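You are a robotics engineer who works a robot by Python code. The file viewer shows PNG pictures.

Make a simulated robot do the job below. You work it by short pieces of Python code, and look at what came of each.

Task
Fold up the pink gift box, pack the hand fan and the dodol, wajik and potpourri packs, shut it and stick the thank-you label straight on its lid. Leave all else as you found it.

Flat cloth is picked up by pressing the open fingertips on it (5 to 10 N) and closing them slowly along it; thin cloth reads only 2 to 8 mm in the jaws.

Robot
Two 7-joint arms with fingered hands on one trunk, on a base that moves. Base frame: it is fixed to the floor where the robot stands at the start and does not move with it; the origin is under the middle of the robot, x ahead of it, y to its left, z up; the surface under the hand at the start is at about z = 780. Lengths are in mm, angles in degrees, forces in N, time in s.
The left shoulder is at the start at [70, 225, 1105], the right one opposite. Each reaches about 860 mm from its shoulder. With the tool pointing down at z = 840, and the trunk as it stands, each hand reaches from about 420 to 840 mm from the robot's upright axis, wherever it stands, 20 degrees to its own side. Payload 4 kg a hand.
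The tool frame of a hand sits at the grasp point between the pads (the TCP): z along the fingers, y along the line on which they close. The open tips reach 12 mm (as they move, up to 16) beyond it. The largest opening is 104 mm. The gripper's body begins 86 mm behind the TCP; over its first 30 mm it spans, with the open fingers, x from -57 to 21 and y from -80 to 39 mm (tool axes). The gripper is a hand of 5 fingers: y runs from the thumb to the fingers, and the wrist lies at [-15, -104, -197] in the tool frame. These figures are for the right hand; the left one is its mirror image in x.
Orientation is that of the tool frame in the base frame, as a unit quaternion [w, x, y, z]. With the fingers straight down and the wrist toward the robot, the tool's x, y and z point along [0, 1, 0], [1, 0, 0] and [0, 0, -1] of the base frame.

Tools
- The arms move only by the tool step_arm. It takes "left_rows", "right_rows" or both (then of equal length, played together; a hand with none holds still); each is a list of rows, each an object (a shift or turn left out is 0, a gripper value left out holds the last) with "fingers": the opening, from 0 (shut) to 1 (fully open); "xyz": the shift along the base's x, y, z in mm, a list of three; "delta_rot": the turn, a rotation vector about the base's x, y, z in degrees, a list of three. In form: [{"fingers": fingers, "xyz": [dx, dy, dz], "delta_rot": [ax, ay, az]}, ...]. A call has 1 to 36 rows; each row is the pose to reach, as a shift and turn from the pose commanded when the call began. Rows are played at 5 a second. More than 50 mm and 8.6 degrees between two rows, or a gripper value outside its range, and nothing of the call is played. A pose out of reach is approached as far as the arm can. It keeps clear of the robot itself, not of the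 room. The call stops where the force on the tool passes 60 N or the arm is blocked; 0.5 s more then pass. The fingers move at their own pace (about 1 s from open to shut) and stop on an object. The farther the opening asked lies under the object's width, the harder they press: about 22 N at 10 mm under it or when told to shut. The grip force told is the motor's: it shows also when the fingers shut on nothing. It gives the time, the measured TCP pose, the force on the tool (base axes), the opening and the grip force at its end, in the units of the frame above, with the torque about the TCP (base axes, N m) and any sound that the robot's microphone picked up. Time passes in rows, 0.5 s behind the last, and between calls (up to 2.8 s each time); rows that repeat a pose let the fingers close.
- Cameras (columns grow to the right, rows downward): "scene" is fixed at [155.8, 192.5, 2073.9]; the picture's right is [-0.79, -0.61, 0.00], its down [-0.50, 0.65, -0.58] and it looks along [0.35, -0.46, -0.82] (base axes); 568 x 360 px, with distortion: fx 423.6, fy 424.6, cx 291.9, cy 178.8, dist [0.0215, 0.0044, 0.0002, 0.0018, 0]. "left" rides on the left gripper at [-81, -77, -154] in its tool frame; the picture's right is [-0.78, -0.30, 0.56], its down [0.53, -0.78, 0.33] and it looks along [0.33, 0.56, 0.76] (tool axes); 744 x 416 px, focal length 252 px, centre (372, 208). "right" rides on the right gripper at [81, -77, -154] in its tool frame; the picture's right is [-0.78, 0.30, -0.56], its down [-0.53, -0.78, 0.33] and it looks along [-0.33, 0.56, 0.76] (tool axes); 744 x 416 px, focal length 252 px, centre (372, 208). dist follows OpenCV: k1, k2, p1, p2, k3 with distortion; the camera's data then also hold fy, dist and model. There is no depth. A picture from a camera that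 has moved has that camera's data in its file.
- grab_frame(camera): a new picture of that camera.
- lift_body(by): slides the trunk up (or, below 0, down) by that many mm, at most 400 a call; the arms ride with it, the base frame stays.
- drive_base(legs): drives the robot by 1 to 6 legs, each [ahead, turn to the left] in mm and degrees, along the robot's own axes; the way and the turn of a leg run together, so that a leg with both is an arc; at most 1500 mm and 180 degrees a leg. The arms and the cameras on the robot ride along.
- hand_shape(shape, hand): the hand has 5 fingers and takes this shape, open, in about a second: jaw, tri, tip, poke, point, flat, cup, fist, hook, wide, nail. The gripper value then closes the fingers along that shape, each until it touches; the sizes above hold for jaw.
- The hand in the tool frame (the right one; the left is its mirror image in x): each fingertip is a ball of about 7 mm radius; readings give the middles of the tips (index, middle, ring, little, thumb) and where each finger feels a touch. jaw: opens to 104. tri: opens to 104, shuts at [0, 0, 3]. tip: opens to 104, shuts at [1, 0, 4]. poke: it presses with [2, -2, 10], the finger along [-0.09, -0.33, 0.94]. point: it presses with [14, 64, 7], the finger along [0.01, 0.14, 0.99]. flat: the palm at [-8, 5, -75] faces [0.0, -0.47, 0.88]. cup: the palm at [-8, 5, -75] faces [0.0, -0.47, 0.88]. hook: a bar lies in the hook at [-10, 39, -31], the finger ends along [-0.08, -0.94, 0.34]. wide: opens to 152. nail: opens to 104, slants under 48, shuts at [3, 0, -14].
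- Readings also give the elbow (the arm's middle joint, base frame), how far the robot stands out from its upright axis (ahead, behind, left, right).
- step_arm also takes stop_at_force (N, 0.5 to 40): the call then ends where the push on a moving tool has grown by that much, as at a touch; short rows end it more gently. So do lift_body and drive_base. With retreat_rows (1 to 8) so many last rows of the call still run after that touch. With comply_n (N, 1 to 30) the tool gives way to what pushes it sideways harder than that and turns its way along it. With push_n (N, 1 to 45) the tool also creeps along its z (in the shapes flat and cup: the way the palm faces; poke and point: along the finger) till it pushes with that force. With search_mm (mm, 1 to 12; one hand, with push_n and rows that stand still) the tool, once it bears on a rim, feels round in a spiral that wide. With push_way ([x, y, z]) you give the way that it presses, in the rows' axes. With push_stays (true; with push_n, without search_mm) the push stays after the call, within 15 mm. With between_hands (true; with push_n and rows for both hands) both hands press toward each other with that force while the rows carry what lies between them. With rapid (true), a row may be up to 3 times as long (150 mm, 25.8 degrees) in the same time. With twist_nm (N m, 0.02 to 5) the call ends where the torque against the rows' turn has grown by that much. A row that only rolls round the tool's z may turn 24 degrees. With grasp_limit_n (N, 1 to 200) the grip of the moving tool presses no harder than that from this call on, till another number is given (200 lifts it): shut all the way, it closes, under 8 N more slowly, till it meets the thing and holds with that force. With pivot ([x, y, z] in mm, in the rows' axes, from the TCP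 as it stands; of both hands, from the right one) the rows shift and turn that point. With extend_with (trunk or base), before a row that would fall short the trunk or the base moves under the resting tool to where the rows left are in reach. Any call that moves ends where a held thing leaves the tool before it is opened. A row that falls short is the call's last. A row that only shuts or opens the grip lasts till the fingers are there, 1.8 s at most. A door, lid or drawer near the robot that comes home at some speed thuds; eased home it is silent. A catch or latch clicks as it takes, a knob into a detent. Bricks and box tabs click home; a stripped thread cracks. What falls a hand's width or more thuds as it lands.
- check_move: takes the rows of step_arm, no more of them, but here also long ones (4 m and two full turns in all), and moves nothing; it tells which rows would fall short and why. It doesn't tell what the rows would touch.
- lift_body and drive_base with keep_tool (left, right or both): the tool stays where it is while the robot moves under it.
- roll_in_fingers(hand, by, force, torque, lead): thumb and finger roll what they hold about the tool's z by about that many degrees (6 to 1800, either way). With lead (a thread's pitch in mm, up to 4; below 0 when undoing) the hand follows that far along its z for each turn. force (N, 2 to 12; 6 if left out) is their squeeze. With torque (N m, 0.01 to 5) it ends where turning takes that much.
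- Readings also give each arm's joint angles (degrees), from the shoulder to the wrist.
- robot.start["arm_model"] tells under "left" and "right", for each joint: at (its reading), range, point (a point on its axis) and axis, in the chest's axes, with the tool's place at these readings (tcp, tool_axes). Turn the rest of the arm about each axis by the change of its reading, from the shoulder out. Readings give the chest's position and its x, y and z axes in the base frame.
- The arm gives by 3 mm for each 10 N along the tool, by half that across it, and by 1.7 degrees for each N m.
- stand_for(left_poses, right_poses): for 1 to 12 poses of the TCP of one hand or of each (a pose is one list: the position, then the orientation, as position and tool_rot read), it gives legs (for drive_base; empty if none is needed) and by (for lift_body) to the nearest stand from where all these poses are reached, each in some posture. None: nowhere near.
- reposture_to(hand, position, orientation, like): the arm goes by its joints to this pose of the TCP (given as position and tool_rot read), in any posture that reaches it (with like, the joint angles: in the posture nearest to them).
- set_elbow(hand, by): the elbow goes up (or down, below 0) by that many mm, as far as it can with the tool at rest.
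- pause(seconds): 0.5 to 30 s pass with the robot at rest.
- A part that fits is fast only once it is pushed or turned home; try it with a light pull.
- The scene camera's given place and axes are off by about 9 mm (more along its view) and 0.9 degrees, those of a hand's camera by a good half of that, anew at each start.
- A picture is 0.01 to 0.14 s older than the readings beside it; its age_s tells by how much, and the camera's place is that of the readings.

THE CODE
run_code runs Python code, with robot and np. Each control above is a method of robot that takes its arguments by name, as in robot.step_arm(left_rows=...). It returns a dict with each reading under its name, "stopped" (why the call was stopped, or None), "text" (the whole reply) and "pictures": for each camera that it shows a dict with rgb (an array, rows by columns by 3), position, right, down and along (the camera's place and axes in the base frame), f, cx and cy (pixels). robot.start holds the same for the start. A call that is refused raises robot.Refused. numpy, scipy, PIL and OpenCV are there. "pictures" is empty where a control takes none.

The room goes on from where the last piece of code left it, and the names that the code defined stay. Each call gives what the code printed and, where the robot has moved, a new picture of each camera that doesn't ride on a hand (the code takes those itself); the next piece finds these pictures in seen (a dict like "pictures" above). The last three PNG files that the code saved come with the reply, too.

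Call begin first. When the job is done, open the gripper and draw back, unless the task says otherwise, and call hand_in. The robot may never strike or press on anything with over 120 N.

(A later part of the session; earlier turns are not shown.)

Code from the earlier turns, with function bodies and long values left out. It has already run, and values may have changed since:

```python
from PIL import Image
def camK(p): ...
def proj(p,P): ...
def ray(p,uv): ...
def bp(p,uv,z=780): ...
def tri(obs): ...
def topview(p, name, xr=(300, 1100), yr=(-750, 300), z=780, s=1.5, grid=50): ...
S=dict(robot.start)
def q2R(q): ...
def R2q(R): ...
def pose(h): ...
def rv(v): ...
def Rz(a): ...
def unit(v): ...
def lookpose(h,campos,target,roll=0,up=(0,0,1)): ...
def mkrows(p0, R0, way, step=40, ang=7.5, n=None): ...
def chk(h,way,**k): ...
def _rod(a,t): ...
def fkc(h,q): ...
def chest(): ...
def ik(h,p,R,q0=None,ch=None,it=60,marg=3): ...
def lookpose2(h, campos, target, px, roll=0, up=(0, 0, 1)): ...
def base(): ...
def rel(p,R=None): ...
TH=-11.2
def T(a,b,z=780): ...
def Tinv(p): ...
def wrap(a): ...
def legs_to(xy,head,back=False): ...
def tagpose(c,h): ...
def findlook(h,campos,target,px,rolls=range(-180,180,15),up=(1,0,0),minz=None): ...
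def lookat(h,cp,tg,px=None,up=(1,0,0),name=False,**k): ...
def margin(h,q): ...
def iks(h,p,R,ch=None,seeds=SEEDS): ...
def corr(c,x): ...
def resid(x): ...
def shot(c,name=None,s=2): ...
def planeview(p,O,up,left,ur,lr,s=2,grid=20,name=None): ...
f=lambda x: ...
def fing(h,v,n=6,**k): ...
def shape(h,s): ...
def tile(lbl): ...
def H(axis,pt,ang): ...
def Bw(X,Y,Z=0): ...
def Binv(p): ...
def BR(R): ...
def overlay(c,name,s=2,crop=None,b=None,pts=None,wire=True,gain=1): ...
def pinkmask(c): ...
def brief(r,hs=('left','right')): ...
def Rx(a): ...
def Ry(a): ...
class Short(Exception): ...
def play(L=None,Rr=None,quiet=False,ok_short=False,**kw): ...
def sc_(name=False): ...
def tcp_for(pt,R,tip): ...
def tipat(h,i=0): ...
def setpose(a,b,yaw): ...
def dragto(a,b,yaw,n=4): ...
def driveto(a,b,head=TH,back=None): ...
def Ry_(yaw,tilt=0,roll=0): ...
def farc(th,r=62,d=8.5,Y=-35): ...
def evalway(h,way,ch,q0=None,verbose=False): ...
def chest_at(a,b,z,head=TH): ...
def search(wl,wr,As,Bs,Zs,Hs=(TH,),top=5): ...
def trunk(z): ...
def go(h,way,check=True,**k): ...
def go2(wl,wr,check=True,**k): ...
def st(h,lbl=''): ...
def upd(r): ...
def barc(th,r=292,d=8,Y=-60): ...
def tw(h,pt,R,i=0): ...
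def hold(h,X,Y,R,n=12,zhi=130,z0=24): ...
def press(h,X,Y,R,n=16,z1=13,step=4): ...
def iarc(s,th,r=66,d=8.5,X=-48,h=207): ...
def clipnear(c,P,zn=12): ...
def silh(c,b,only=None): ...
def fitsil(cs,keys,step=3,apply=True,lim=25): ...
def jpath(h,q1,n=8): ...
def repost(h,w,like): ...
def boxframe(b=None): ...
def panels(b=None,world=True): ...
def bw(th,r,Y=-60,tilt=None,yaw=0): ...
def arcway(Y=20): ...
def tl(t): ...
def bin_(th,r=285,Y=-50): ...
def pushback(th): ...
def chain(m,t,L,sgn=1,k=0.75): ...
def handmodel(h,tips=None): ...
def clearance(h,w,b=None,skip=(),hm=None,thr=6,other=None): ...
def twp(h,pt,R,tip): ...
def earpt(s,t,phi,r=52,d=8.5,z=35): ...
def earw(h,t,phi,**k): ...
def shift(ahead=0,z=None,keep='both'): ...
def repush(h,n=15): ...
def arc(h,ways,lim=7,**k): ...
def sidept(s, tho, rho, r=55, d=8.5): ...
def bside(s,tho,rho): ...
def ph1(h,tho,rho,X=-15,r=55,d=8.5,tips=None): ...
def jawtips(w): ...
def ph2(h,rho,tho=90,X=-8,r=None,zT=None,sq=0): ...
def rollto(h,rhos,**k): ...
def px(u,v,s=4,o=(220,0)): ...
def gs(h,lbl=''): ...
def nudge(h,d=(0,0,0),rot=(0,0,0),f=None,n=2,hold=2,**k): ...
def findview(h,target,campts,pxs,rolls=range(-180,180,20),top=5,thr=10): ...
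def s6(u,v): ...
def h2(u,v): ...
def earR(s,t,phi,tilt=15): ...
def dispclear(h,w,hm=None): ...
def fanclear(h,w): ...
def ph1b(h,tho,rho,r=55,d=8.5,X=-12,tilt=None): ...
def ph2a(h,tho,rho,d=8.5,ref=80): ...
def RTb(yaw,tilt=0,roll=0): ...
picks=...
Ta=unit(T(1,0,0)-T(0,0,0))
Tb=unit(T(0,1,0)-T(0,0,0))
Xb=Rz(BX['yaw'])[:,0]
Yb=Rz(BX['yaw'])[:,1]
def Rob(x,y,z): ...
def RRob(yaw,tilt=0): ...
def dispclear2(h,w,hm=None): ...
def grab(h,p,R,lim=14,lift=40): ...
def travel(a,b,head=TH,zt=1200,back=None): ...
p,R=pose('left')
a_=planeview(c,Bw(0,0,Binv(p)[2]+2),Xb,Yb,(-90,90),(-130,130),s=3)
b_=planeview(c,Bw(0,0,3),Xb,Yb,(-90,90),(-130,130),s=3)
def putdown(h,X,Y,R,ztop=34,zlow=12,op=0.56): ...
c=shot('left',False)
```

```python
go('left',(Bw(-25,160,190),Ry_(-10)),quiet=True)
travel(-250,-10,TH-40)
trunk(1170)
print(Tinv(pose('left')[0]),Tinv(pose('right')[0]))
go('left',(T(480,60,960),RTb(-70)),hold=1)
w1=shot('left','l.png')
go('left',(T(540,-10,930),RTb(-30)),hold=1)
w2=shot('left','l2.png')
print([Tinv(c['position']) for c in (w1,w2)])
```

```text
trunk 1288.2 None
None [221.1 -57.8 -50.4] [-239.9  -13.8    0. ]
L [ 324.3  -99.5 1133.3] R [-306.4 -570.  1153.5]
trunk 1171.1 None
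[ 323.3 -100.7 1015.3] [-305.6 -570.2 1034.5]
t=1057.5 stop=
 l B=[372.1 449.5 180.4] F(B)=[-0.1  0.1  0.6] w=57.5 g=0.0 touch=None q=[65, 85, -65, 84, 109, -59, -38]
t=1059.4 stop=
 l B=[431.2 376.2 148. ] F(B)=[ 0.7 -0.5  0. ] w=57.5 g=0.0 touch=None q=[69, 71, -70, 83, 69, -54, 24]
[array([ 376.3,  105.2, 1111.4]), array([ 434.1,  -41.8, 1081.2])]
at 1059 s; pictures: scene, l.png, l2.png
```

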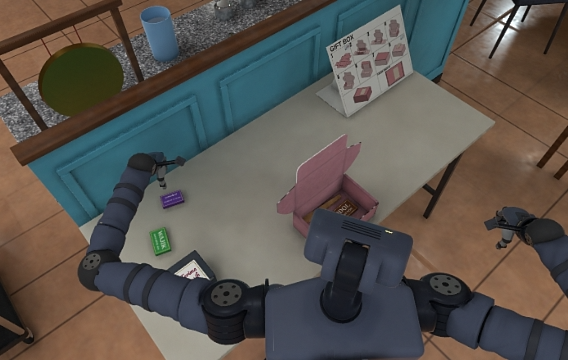

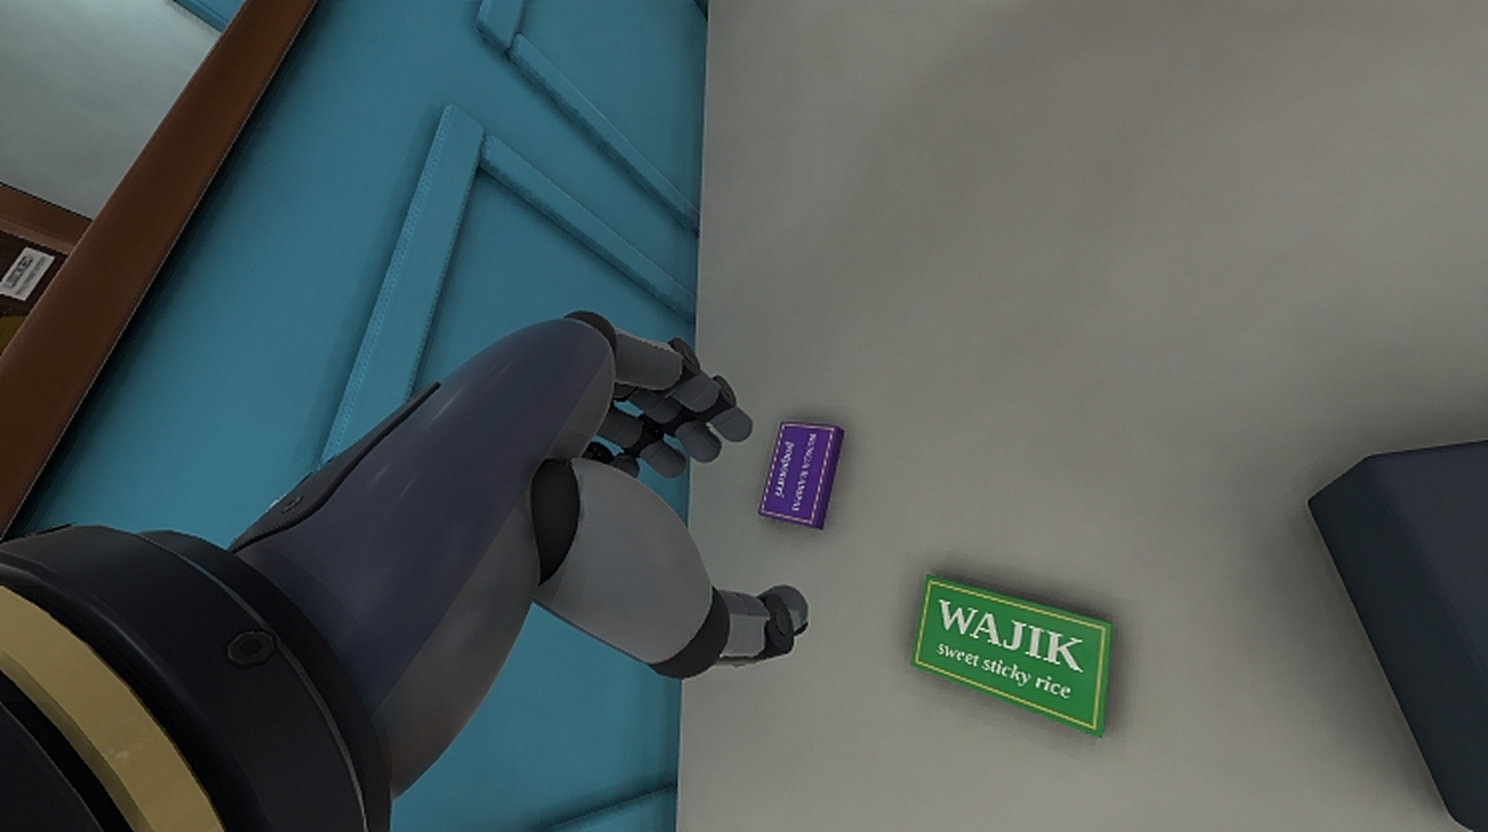

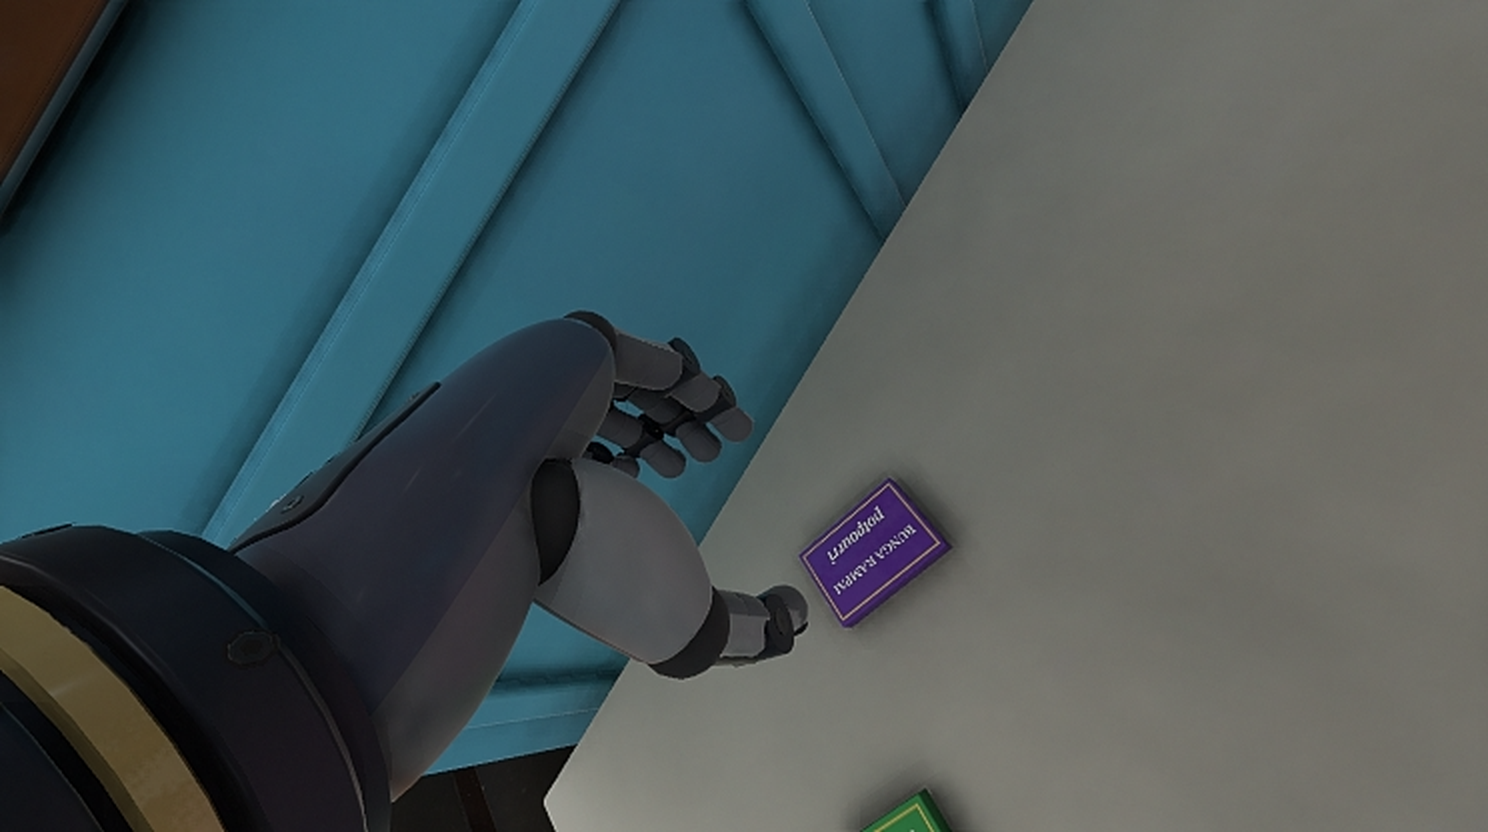

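```python
RW=RTb(-109)
go('left',(T(440,100,910),RW),hold=1)
w3=shot('left',False)
ims=[planeview(c,T(0,0,795),Ta,Tb,(360,500),(50,170),s=4,grid=20) for c in (w1,w3)]
im2=[planeview(c,T(0,0,795),Ta,Tb,(480,620),(-70,50),s=4,grid=20) for c in (w1,w2)]
Image.fromarray(np.vstack([np.hstack(ims),np.hstack(im2)])).save('p.png')
print(Tinv(w3['position']))
```

```text
t=1062.0 stop=
 l B=[333.9 485.1 129.5] F(B)=[ 0.4 -1.1 -0.1] w=57.5 g=0.0 touch=None q=[56, 81, -62, 72, 124, -78, -85]
[ 389.7  196.  1061.7]
at 1062 s; pictures: scene, p.png
```

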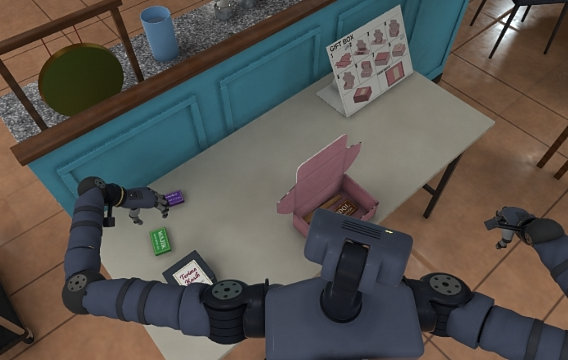

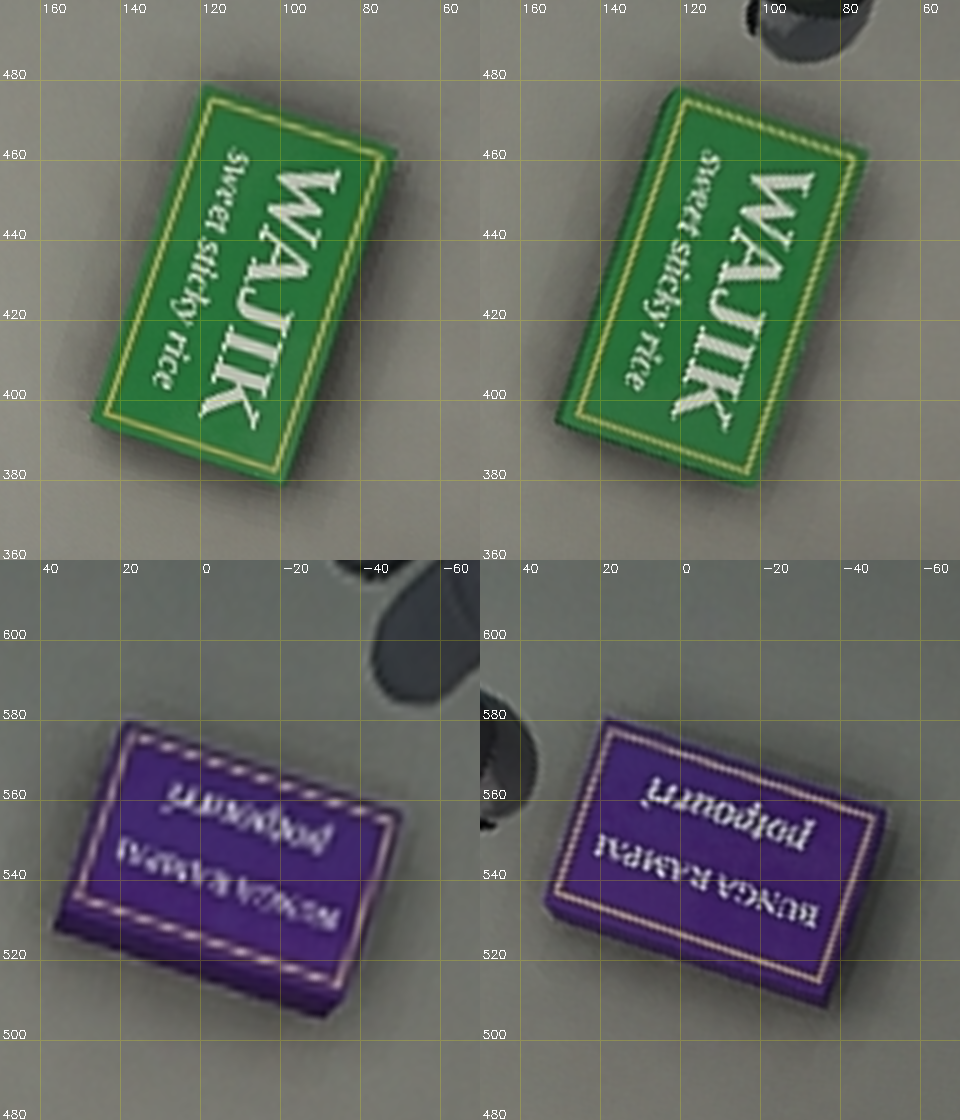

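```python
pW=T(429,110,793)-6*RW[:,0]
go('left',[(pW+[0,0,100],RW,0.64)],hold=1,quiet=True)
go('left',[(pW+[0,0,22],RW,0.64)],step=20,hold=1,quiet=True,stop_at_force=4);print(Tinv(pose('left')[0]),Tinv(pW))
grab('left',pW,RW)
c=shot('left','l.png')
```

```text
[422.5 112.1 814.1] [423.3 112.  793. ]
t=1069.7 stop=stopped in row 9 (left hand): the force on the tool changed by as much as was asked; the commanded pose now li
 l B=[314.6 500.7  11.5] F(B)=[0.9 0.1 1.6] w=64.6 g=0.2 touch=[None, [7.9, 39.7, 12.3], None, None, None] q=[43, 77, -65, 68, 130, -66, -98]
down [422.3 114.  791.5] [None, [7.9, 39.7, 12.3], None, None, None]
t=1072.9 stop=
 l B=[314.6 500.7  11.4] F(B)=[ 0.3 -0.3  2.4] w=45.7 g=13.7 touch=[[-7.2, 28.4, 5.4], [10.1, 25.2, 5.8], [26.6, 24.8, -0.2], None, [-0.7, -26.4, 2.6]] q=[43, 77, -66, 68, 129, -66, -98]
t=1074.5 stop=
 l B=[315.6 500.2  52.3] F(B)=[-0.6  0.2 -1.2] w=45.9 g=13.9 touch=[[-6.4, 27.4, 3.5], [11.5, 25.5, 4.8], [26.6, 25.4, 0.6], None, [0.3, -25.8, 3.3]] q=[45, 81, -63, 73, 128, -69, -94]
at 1075 s; pictures: scene, l.png
```

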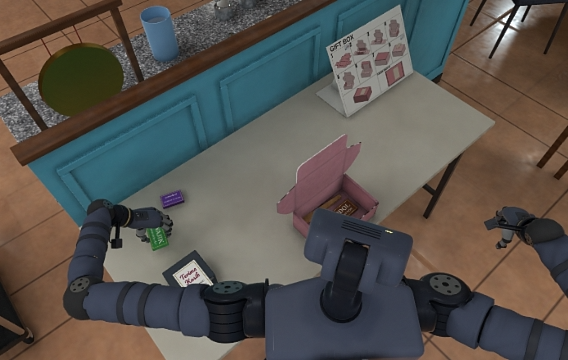

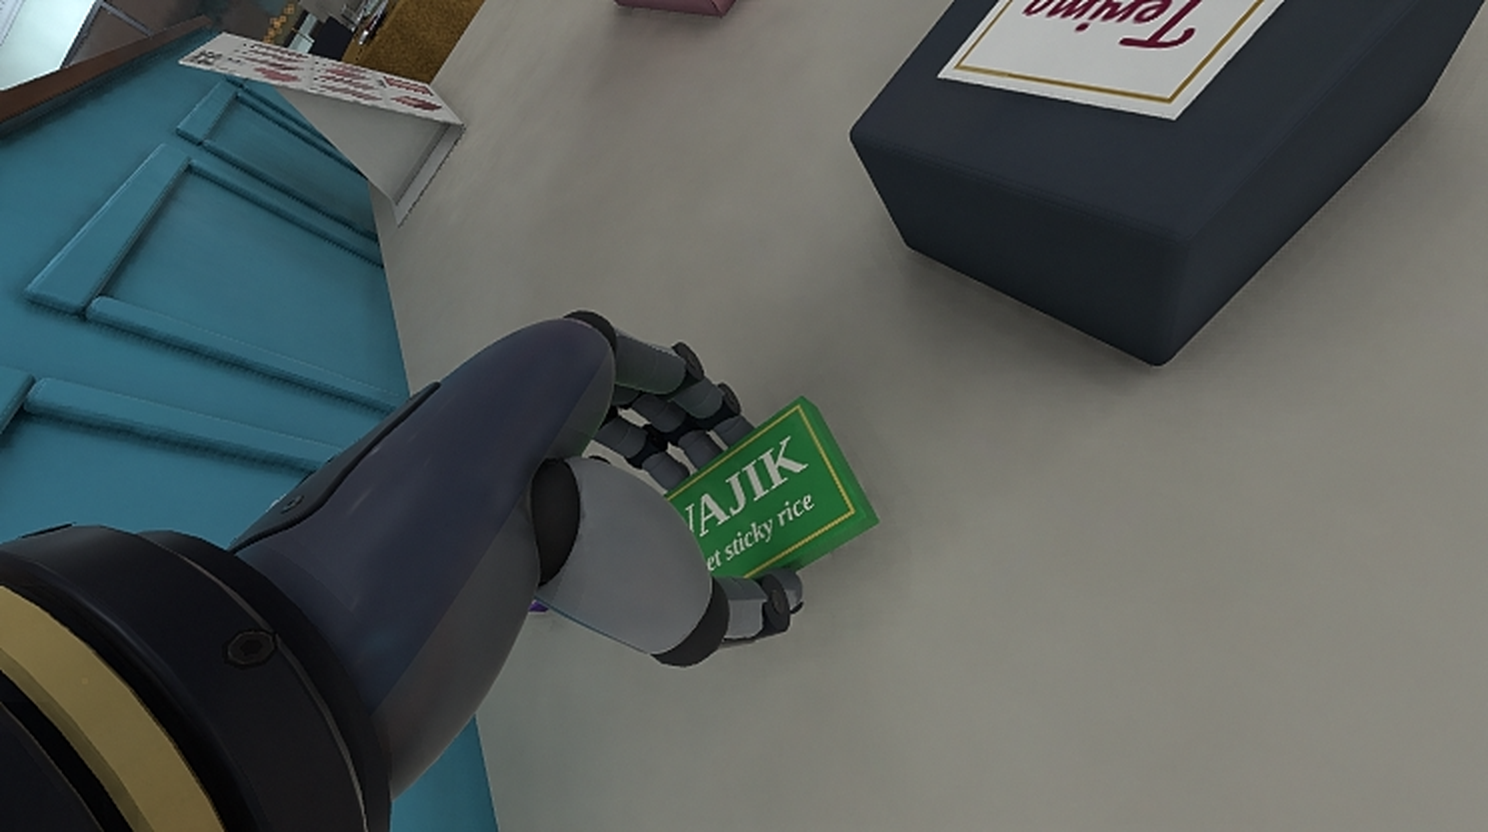

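```python
p,R=pose('left')
go('left',[(p+[0,0,150],R)],step=25,quiet=True)
travel(-400,-400)
trunk(1210)
go('left',[(Bw(-25,150,180),Ry_(-4)),(Bw(-4,-40,112),Ry_(0))],step=30,hold=2,quiet=True)
c=shot('left',False);overlay(c,'l.png',gain=1.4)
p,R=pose('left');print(Binv(p))
a_=planeview(c,Bw(0,0,Binv(p)[2]+2),Xb,Yb,(-90,90),(-130,130),s=3)
b_=planeview(c,Bw(0,0,17),Xb,Yb,(-90,90),(-130,130),s=3)
Image.fromarray(np.clip(np.vstack([a_,b_])*1.5,0,255).astype(np.uint8)).save('p.png')
```

```text
trunk 1287.0 None
None [  -4.  -401.1   -9.3] [-394.  -394.2    0. ]
L [  82.   -82.7 1127.7] R [ -79.6 -854.2 1151.4]
trunk 1211.3 None
[ -3.6 -39.1 112.7]
at 1095 s; pictures: scene, l.png, p.png
```

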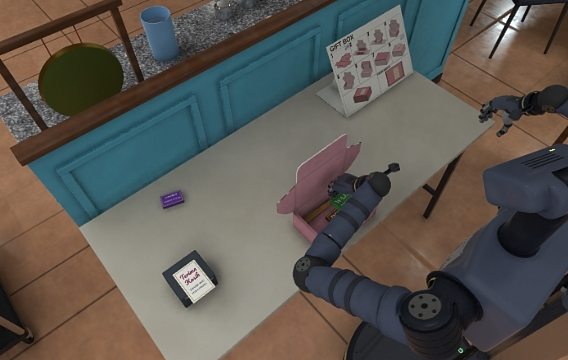

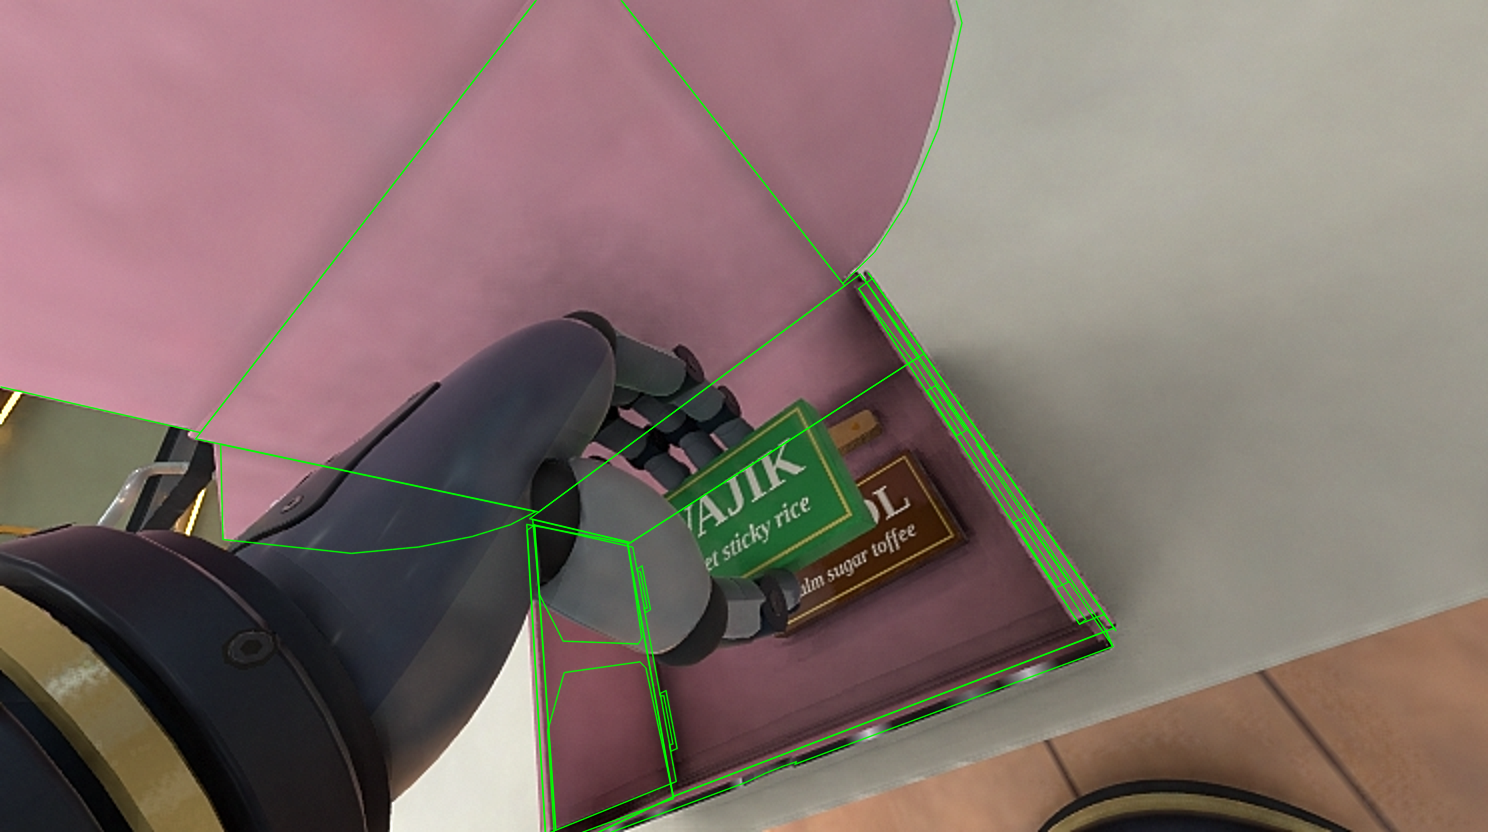

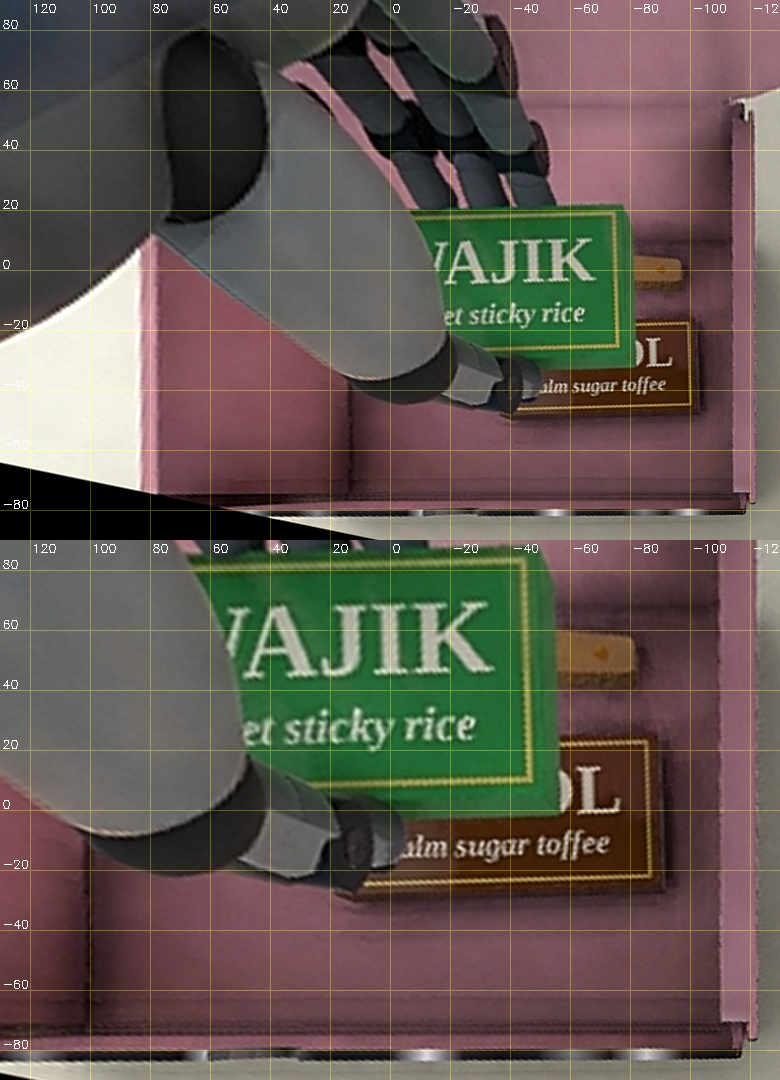

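```python
putdown('left',-1.5,-40,Ry_(0),ztop=48,zlow=24,op=0.57)
go('left',(Bw(0,70,140),Ry_(-10)),hold=1,quiet=True)
c=shot('left',False);overlay(c,'l.png',gain=1.4,wire=False);
```

```text
[ -2.6 -39.9  50.2] w 44.3 g 14.0 F [-0.3 -0.2 -0.9] M [-0. -0. -0.] []
t=1101.5 stop=stopped in row 9 (left hand): the force on the tool changed by as much as was asked; the commanded pose now li
 l B=[ -1.7 -42.7  28.8] F(B)=[-0.6 -0.2  1.1] w=44.9 g=14.0 touch=[[-6.1, 27.4, 4.6], [11.0, 25.2, 4.3], [27.0, 25.8, 0.9], None, [-0.3, -25.7, 2.1]] q=[52, 10, -83, 94, 16, -84, 80]
 [ -1.7 -42.7  28.8] w 44.9 g 14.0 F [-0.6 -0.2  1.1] M [-0.  -0.1 -0. ] []
 [ -1.5 -42.6  28.4] w 58.4 g 0.1 F [0.4 0.3 0.3] M [-0.1  0.  -0. ] []
 [ -2.6 -40.3 109.6] w 58.4 g 0.1 F [ 0.  -0.1  0.2] M [-0.  0.  0.] []
at 1109 s; pictures: scene, l.png
```

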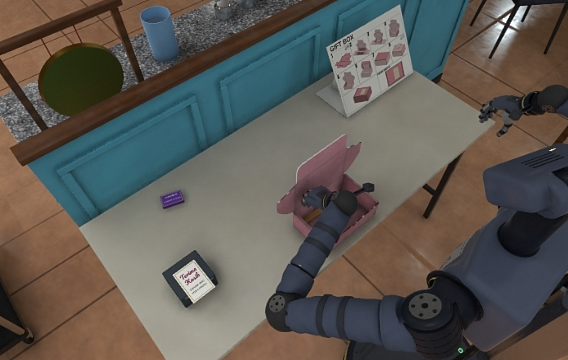

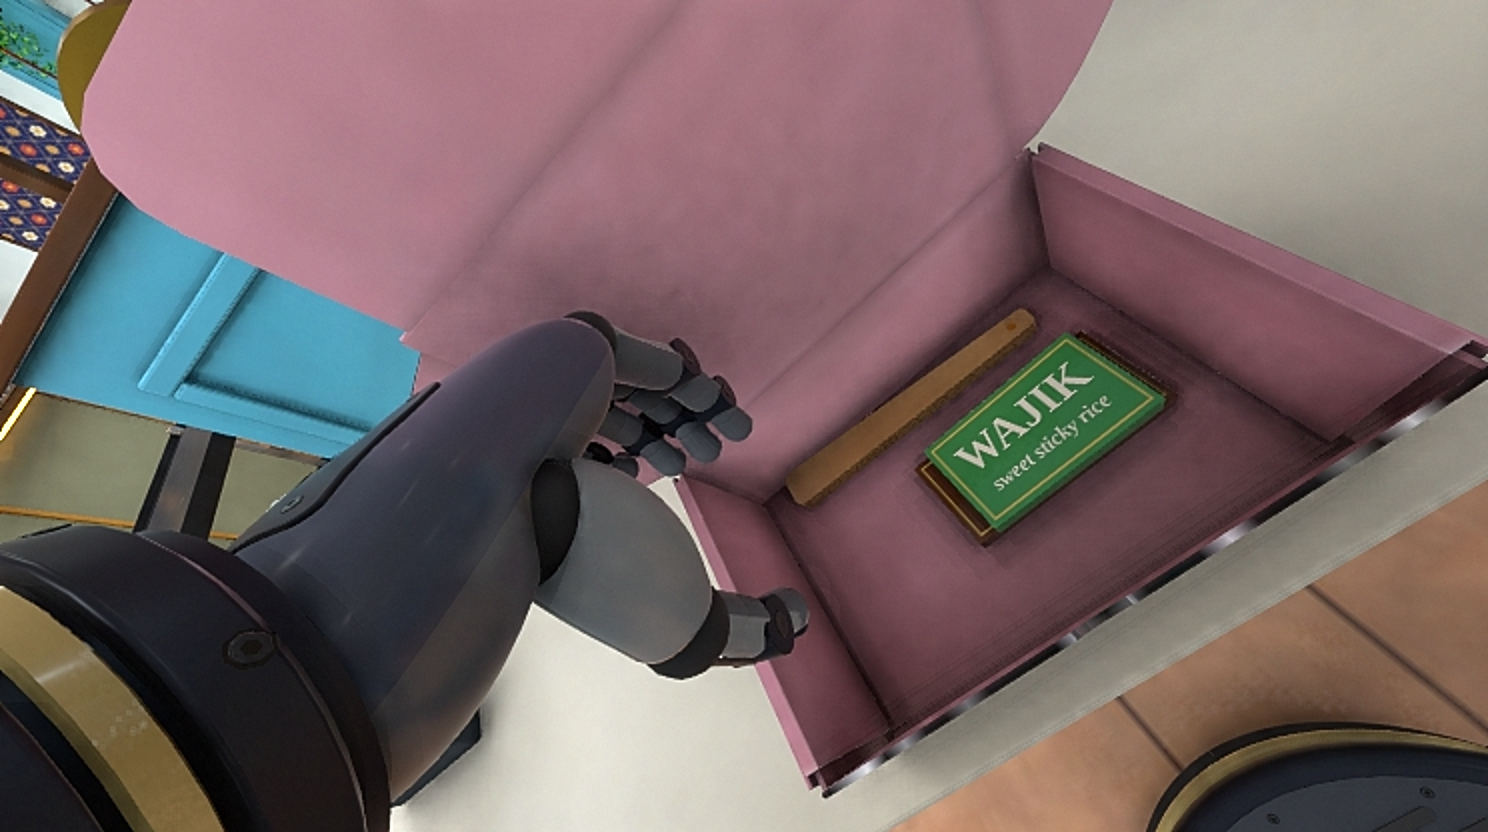

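```python
go('left',(Bw(-25,160,190),Ry_(-10)),quiet=True)
travel(-250,-80,TH-35)
trunk(1150)
RPo=RTb(-18)
pP=T(546,-9,793)-11*RPo[:,0]
go('left',[(pP+[0,0,120],RPo,0.62)],hold=1)
c=shot('left',False);planeview(c,T(0,0,795),Ta,Tb,(480,620),(-70,50),s=4,grid=20,name='p.png');
print(chk('left',[(pP,RPo)]))
```

```text
trunk 1291.1 None
None [ 197.8 -110.1  -46.6] [-252.6  -69.6    0. ]
L [ 313.7 -122.5 1129. ] R [-283.9 -631.3 1153.7]
trunk 1149.1 None
t=1127.0 stop=
 l B=[434.7 366.9 134.7] F(B)=[-1.2 -0.  -0.2] w=62.6 g=0.1 touch=None q=[64, 66, -58, 79, 60, -62, 30]
every row is in reach
left fingertips at the last pose, as now bent (base frame): [[1019.0, -240.0, 788.0], [1028.0, -225.0, 788.0], [1035.0, -211.0, 792.0], [1045.0, -199.0, 804.0], [954.0, -196.0, 789.0]]
at 1127 s; pictures: scene, p.png
```

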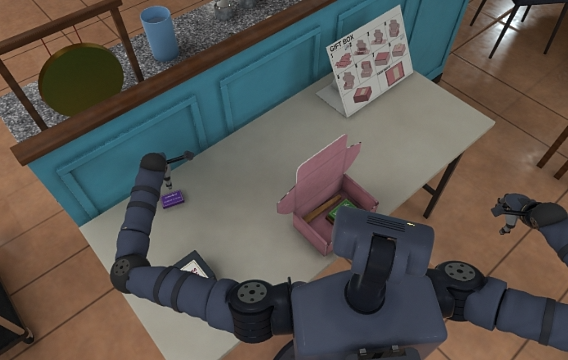

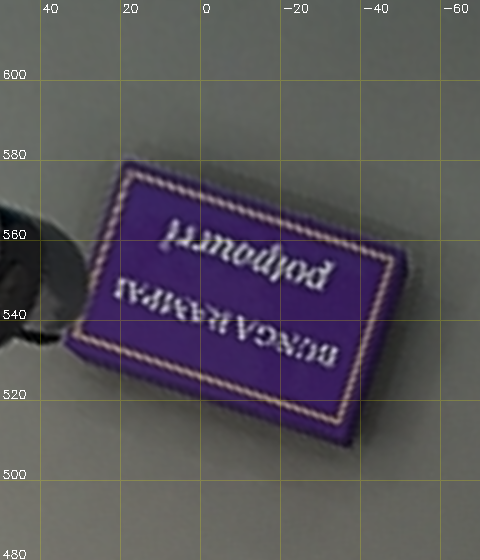

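```python
go('left',[(pP+[0,0,24],RPo,0.62)],step=20,hold=1,quiet=True,stop_at_force=4);print(Tinv(pose('left')[0]),Tinv(pP))
grab('left',pP,RPo,lim=12)
c=shot('left','l.png')
```

```text
[541.7 -19.1 816.4] [542.6 -19.5 793. ]
t=1134.3 stop=stopped in row 10 (left hand): the force on the tool changed by as much as was asked; the commanded pose now l
 l B=[436.7 367.5  12.2] F(B)=[-0.4 -0.5  1. ] w=62.6 g=0.0 touch=[None, [7.3, 38.7, 11.7], None, None, None] q=[52, 61, -60, 72, 55, -48, 34]
down [544.5 -19.1 792.2] [None, [7.3, 38.7, 11.7], None, None, None]
t=1136.7 stop=
 l B=[436.4 368.2  13.2] F(B)=[ 0.2  0.5 -0.6] w=43.9 g=12.1 touch=[[-6.2, 25.2, 3.7], [11.2, 23.8, 3.2], [27.7, 23.0, -0.3], None, [-0.1, -25.0, 3.0]] q=[52, 61, -60, 71, 55, -47, 33]
t=1138.2 stop=
 l B=[435.8 367.2  53.3] F(B)=[ 0.5  0.4 -0.1] w=43.9 g=11.7 touch=[[-5.7, 25.6, 4.1], [11.3, 23.6, 3.7], [28.3, 22.9, 0.0], None, [-0.5, -25.4, 1.9]] q=[55, 63, -59, 75, 56, -53, 32]
at 1138 s; pictures: scene, l.png
```

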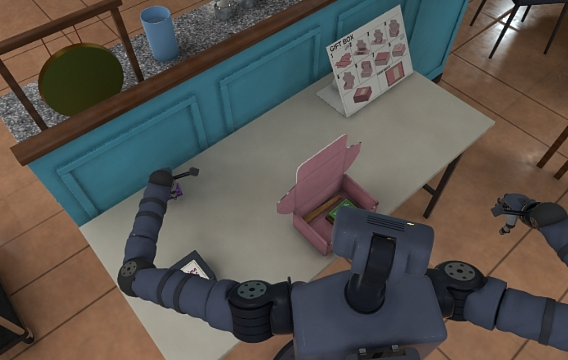

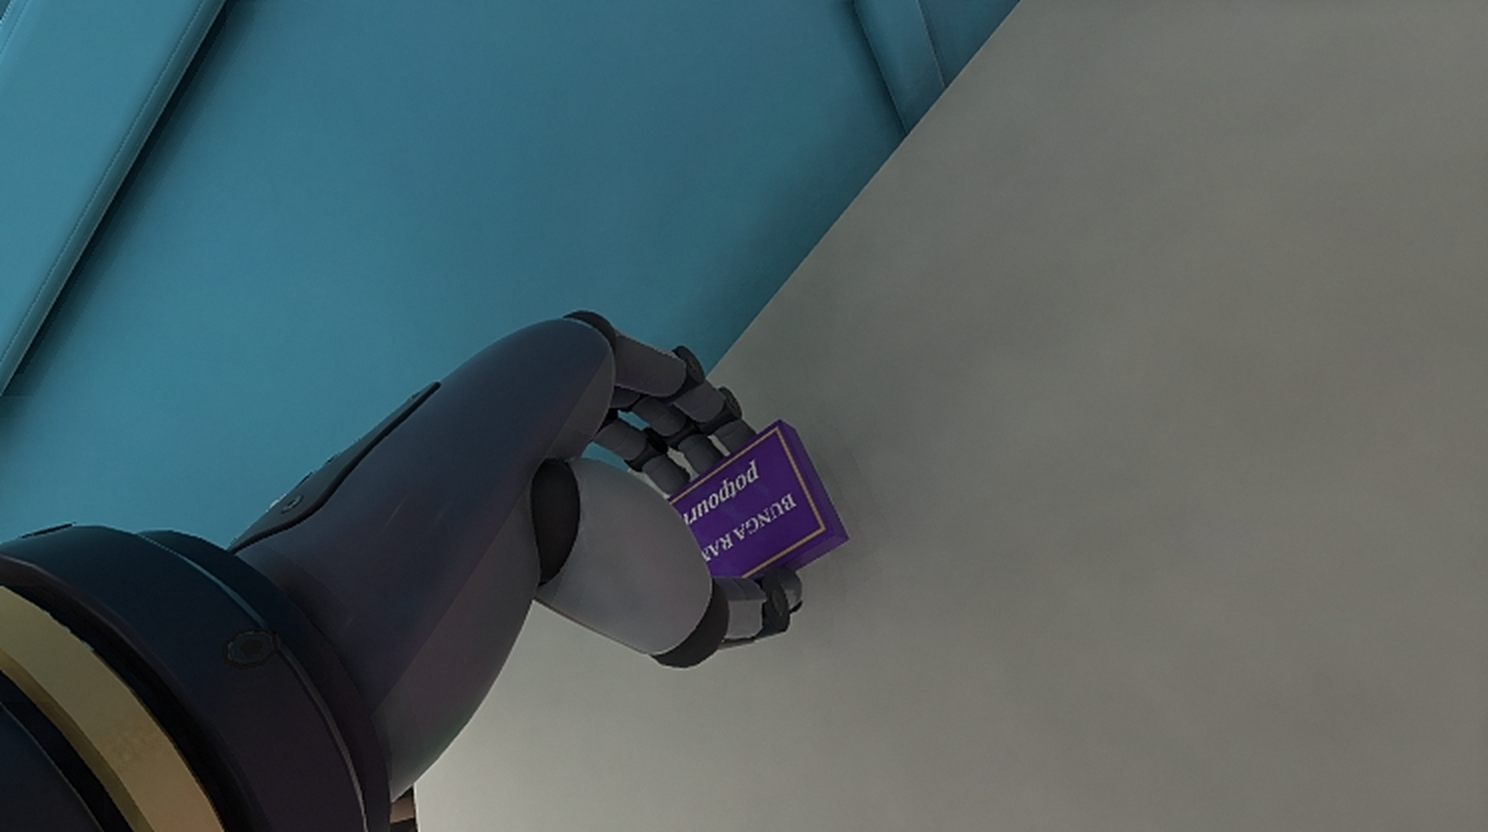

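```python
p,R=pose('left')
go('left',[(p+[-20,0,150],R)],step=25,quiet=True)
travel(-400,-400)
trunk(1210)
go('left',[(Bw(-25,150,180),Ry_(-4)),(Bw(-4,48,112),Ry_(0))],step=30,hold=2,quiet=True)
c=shot('left',False);overlay(c,'l.png',gain=1.4)
p,R=pose('left');print(Binv(p))
a_=planeview(c,Bw(0,0,Binv(p)[2]+3),Xb,Yb,(-90,90),(-130,130),s=3)
b_=planeview(c,Bw(0,0,17),Xb,Yb,(-90,90),(-130,130),s=3)
Image.fromarray(np.clip(np.vstack([a_,b_])*1.5,0,255).astype(np.uint8)).save('p.png')
print(clearance('left',(Bw(-4,49,16),Ry_(0)),hm=handmodel('left',jawtips(58)),thr=8))
```

```text
trunk 1286.8 None
None [ -30.2 -408.4  -11.4] [-418.3 -406.5    0. ]
L [  80.2 -115.8 1127.9] R [-117.6 -882.9 1150.7]
trunk 1209.3 None
[ -3.7  48.1 110.3]
midT/base:2 idxT/base:3 thbT/base:3 midT/table:5 idxT/table:6 ringT/base:6 thbT/table:6
at 1159 s; pictures: scene, l.png, p.png
```

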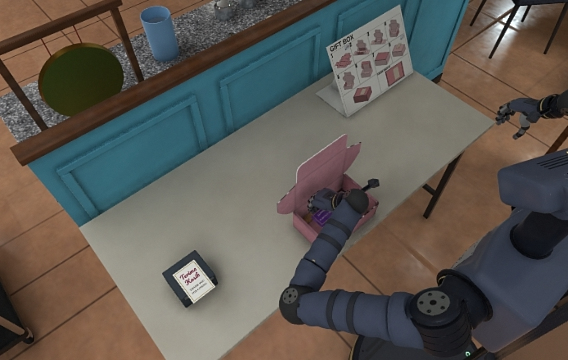

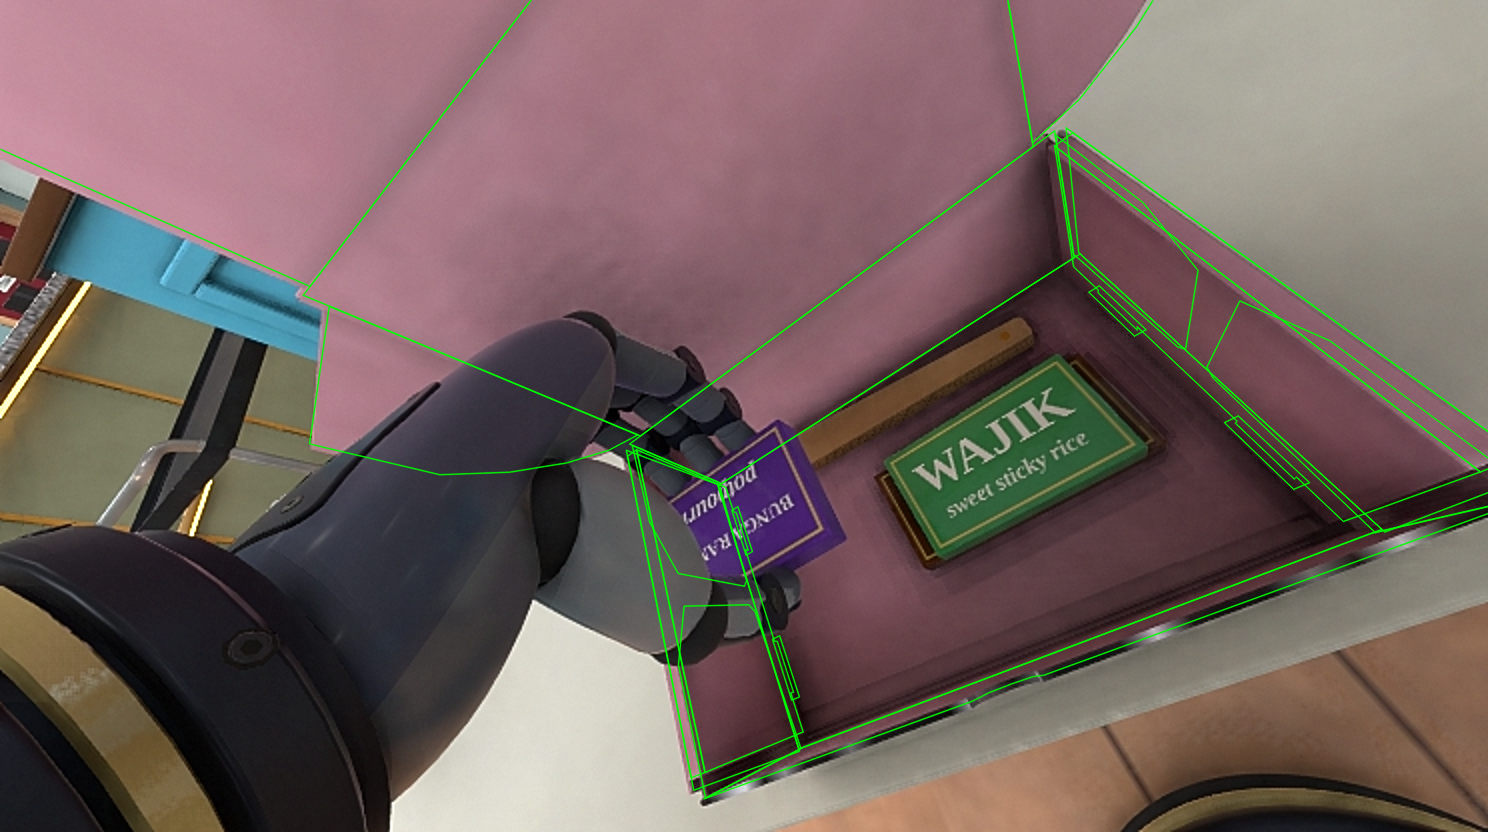

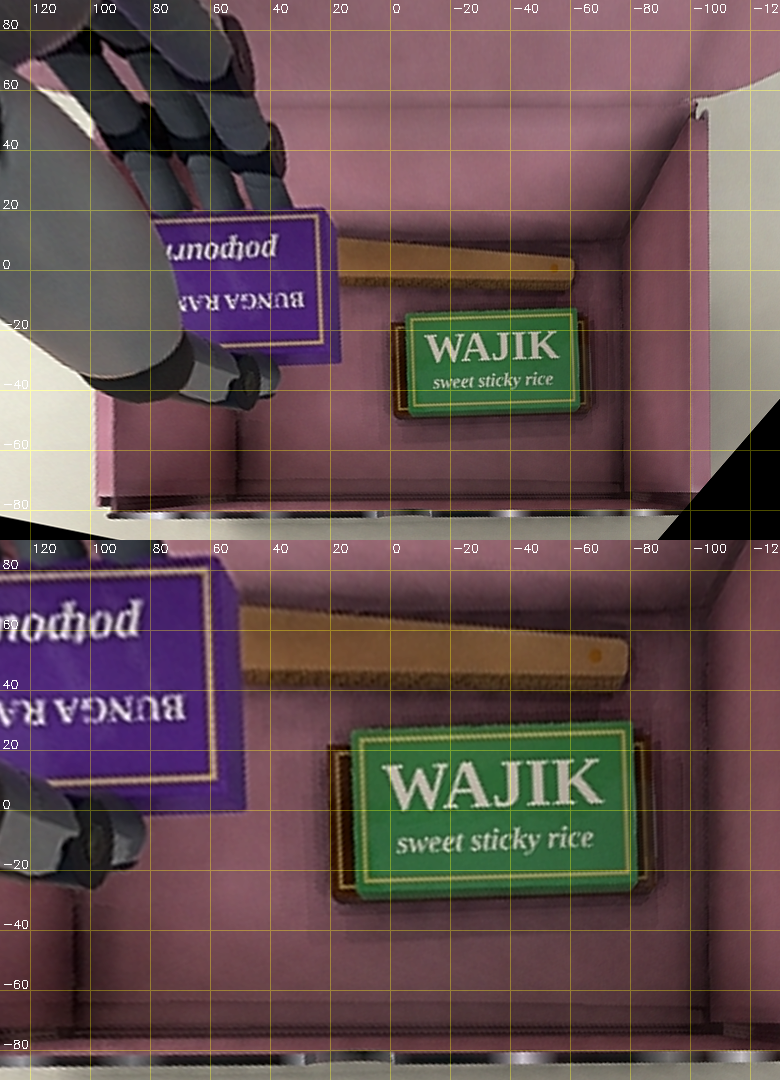

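```python
Rq=Ry_(0)
go('left',[(Bw(-4,53,100),Rq),(Bw(-4,53,40),Rq)],step=15,quiet=True,stop_at_force=5);gs('left')
go('left',[(Bw(-4,53,20),Rq)],step=4,quiet=True,stop_at_force=3.5);gs('left')
if not S['stopped']:
    go('left',[(Bw(-4,47,19),Rq)],step=2,quiet=True,stop_at_force=3.5);gs('left')
    r=go('left',(Bw(-4,47,12),Rq),step=2,stop_at_force=3,quiet=True);gs('left')
c=shot('left',False);overlay(c,'l.png',gain=1.6,wire=False);
```

```text
[-3.4 54.6 39. ] w 42.6 g 12.0 F [-0.2  0.6 -0.4] M [0. 0. 0.] []
 [-5.7 52.6 20.7] w 43.0 g 11.7 F [-0.1 -0.  -0.9] M [-0. -0.  0.] []
 [-2.4 46.5 18.5] w 43.0 g 12.0 F [0.3 0.4 0.2] M [ 0.   0.  -0.1] []
t=1166.4 stop=stopped in row 4 (left hand): the force on the tool changed by as much as was asked; the commanded pose now li
 l B=[-3.8 47.7 14.5] F(B)=[0.8 0.2 0.3] w=43.2 g=12.5 touch=[[-6.4, 25.6, 3.6], [11.3, 24.8, 4.3], [27.3, 24.2, -0.1], None, [-0.3, -24.3, 2.5]] q=[47, 29, -77, 103, 16, -77, 74]
 [-3.8 47.7 14.5] w 43.2 g 12.5 F [0.8 0.2 0.3] M [ 0. -0.  0.] []
at 1166 s; pictures: scene, l.png
```

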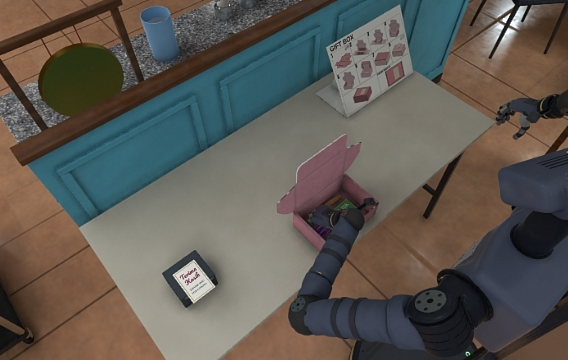

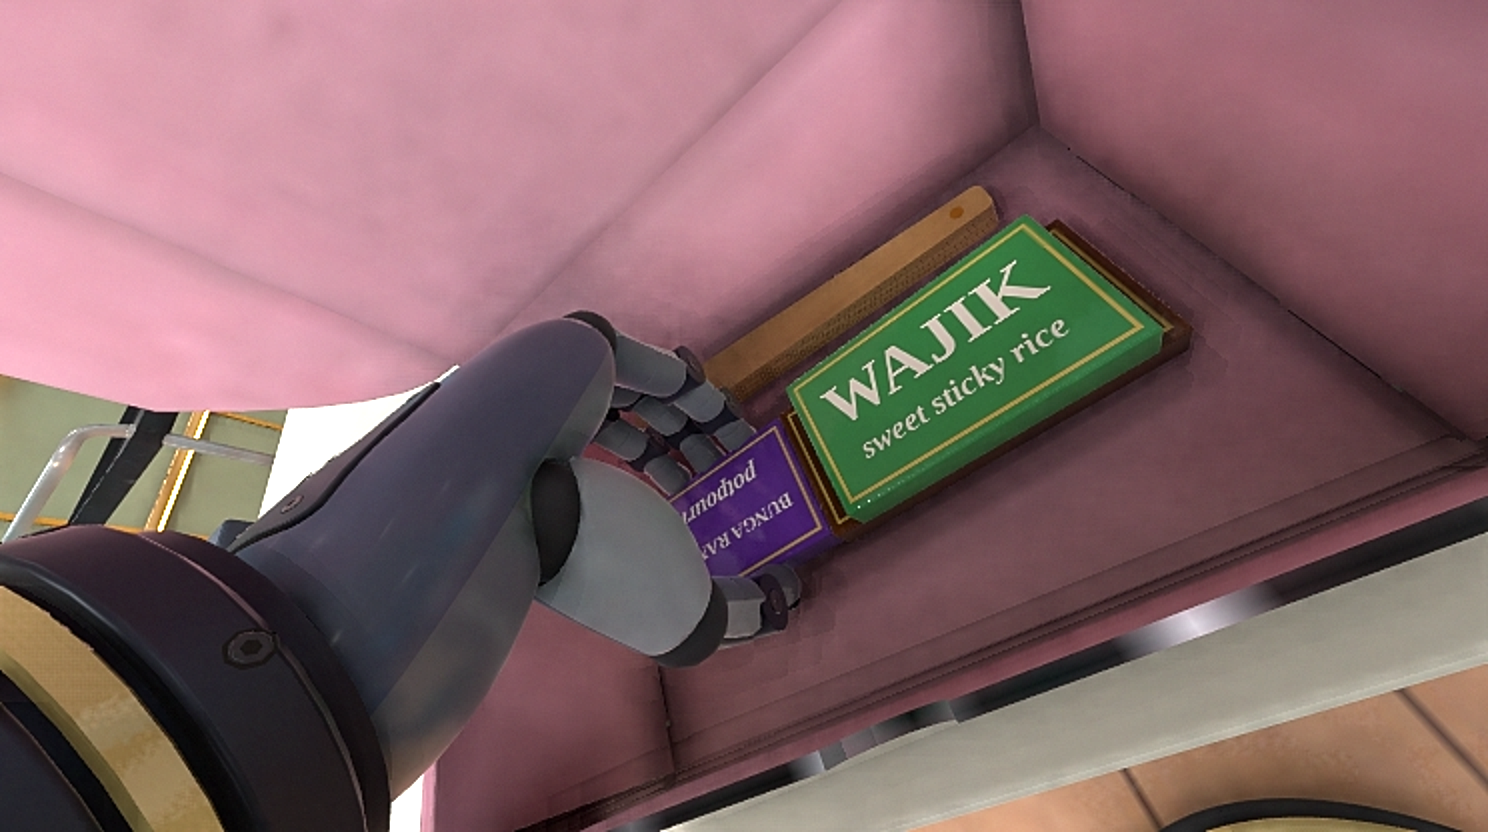

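```python
fing('left',0.55,n=4,quiet=True)
p,R=pose('left')
go('left',[(p+[0,0,30],R),(Bw(-4,47,115),R)],step=12,stop_at_force=5,quiet=True);gs('left')
go('left',(Bw(0,130,170),Ry_(-20)),hold=1,quiet=True)
c=shot('left',False);overlay(c,'l.png',gain=1.4,wire=False);
planeview(c,Bw(0,0,17),Xb,Yb,(-90,90),(-130,130),s=4,name='p.png');
```

```text
[ -3.9  45.5 114.3] w 57.3 g 0.0 F [-0.5 -0.2 -0.2] M [ 0. -0.  0.] []
at 1174 s; pictures: scene, l.png, p.png
```

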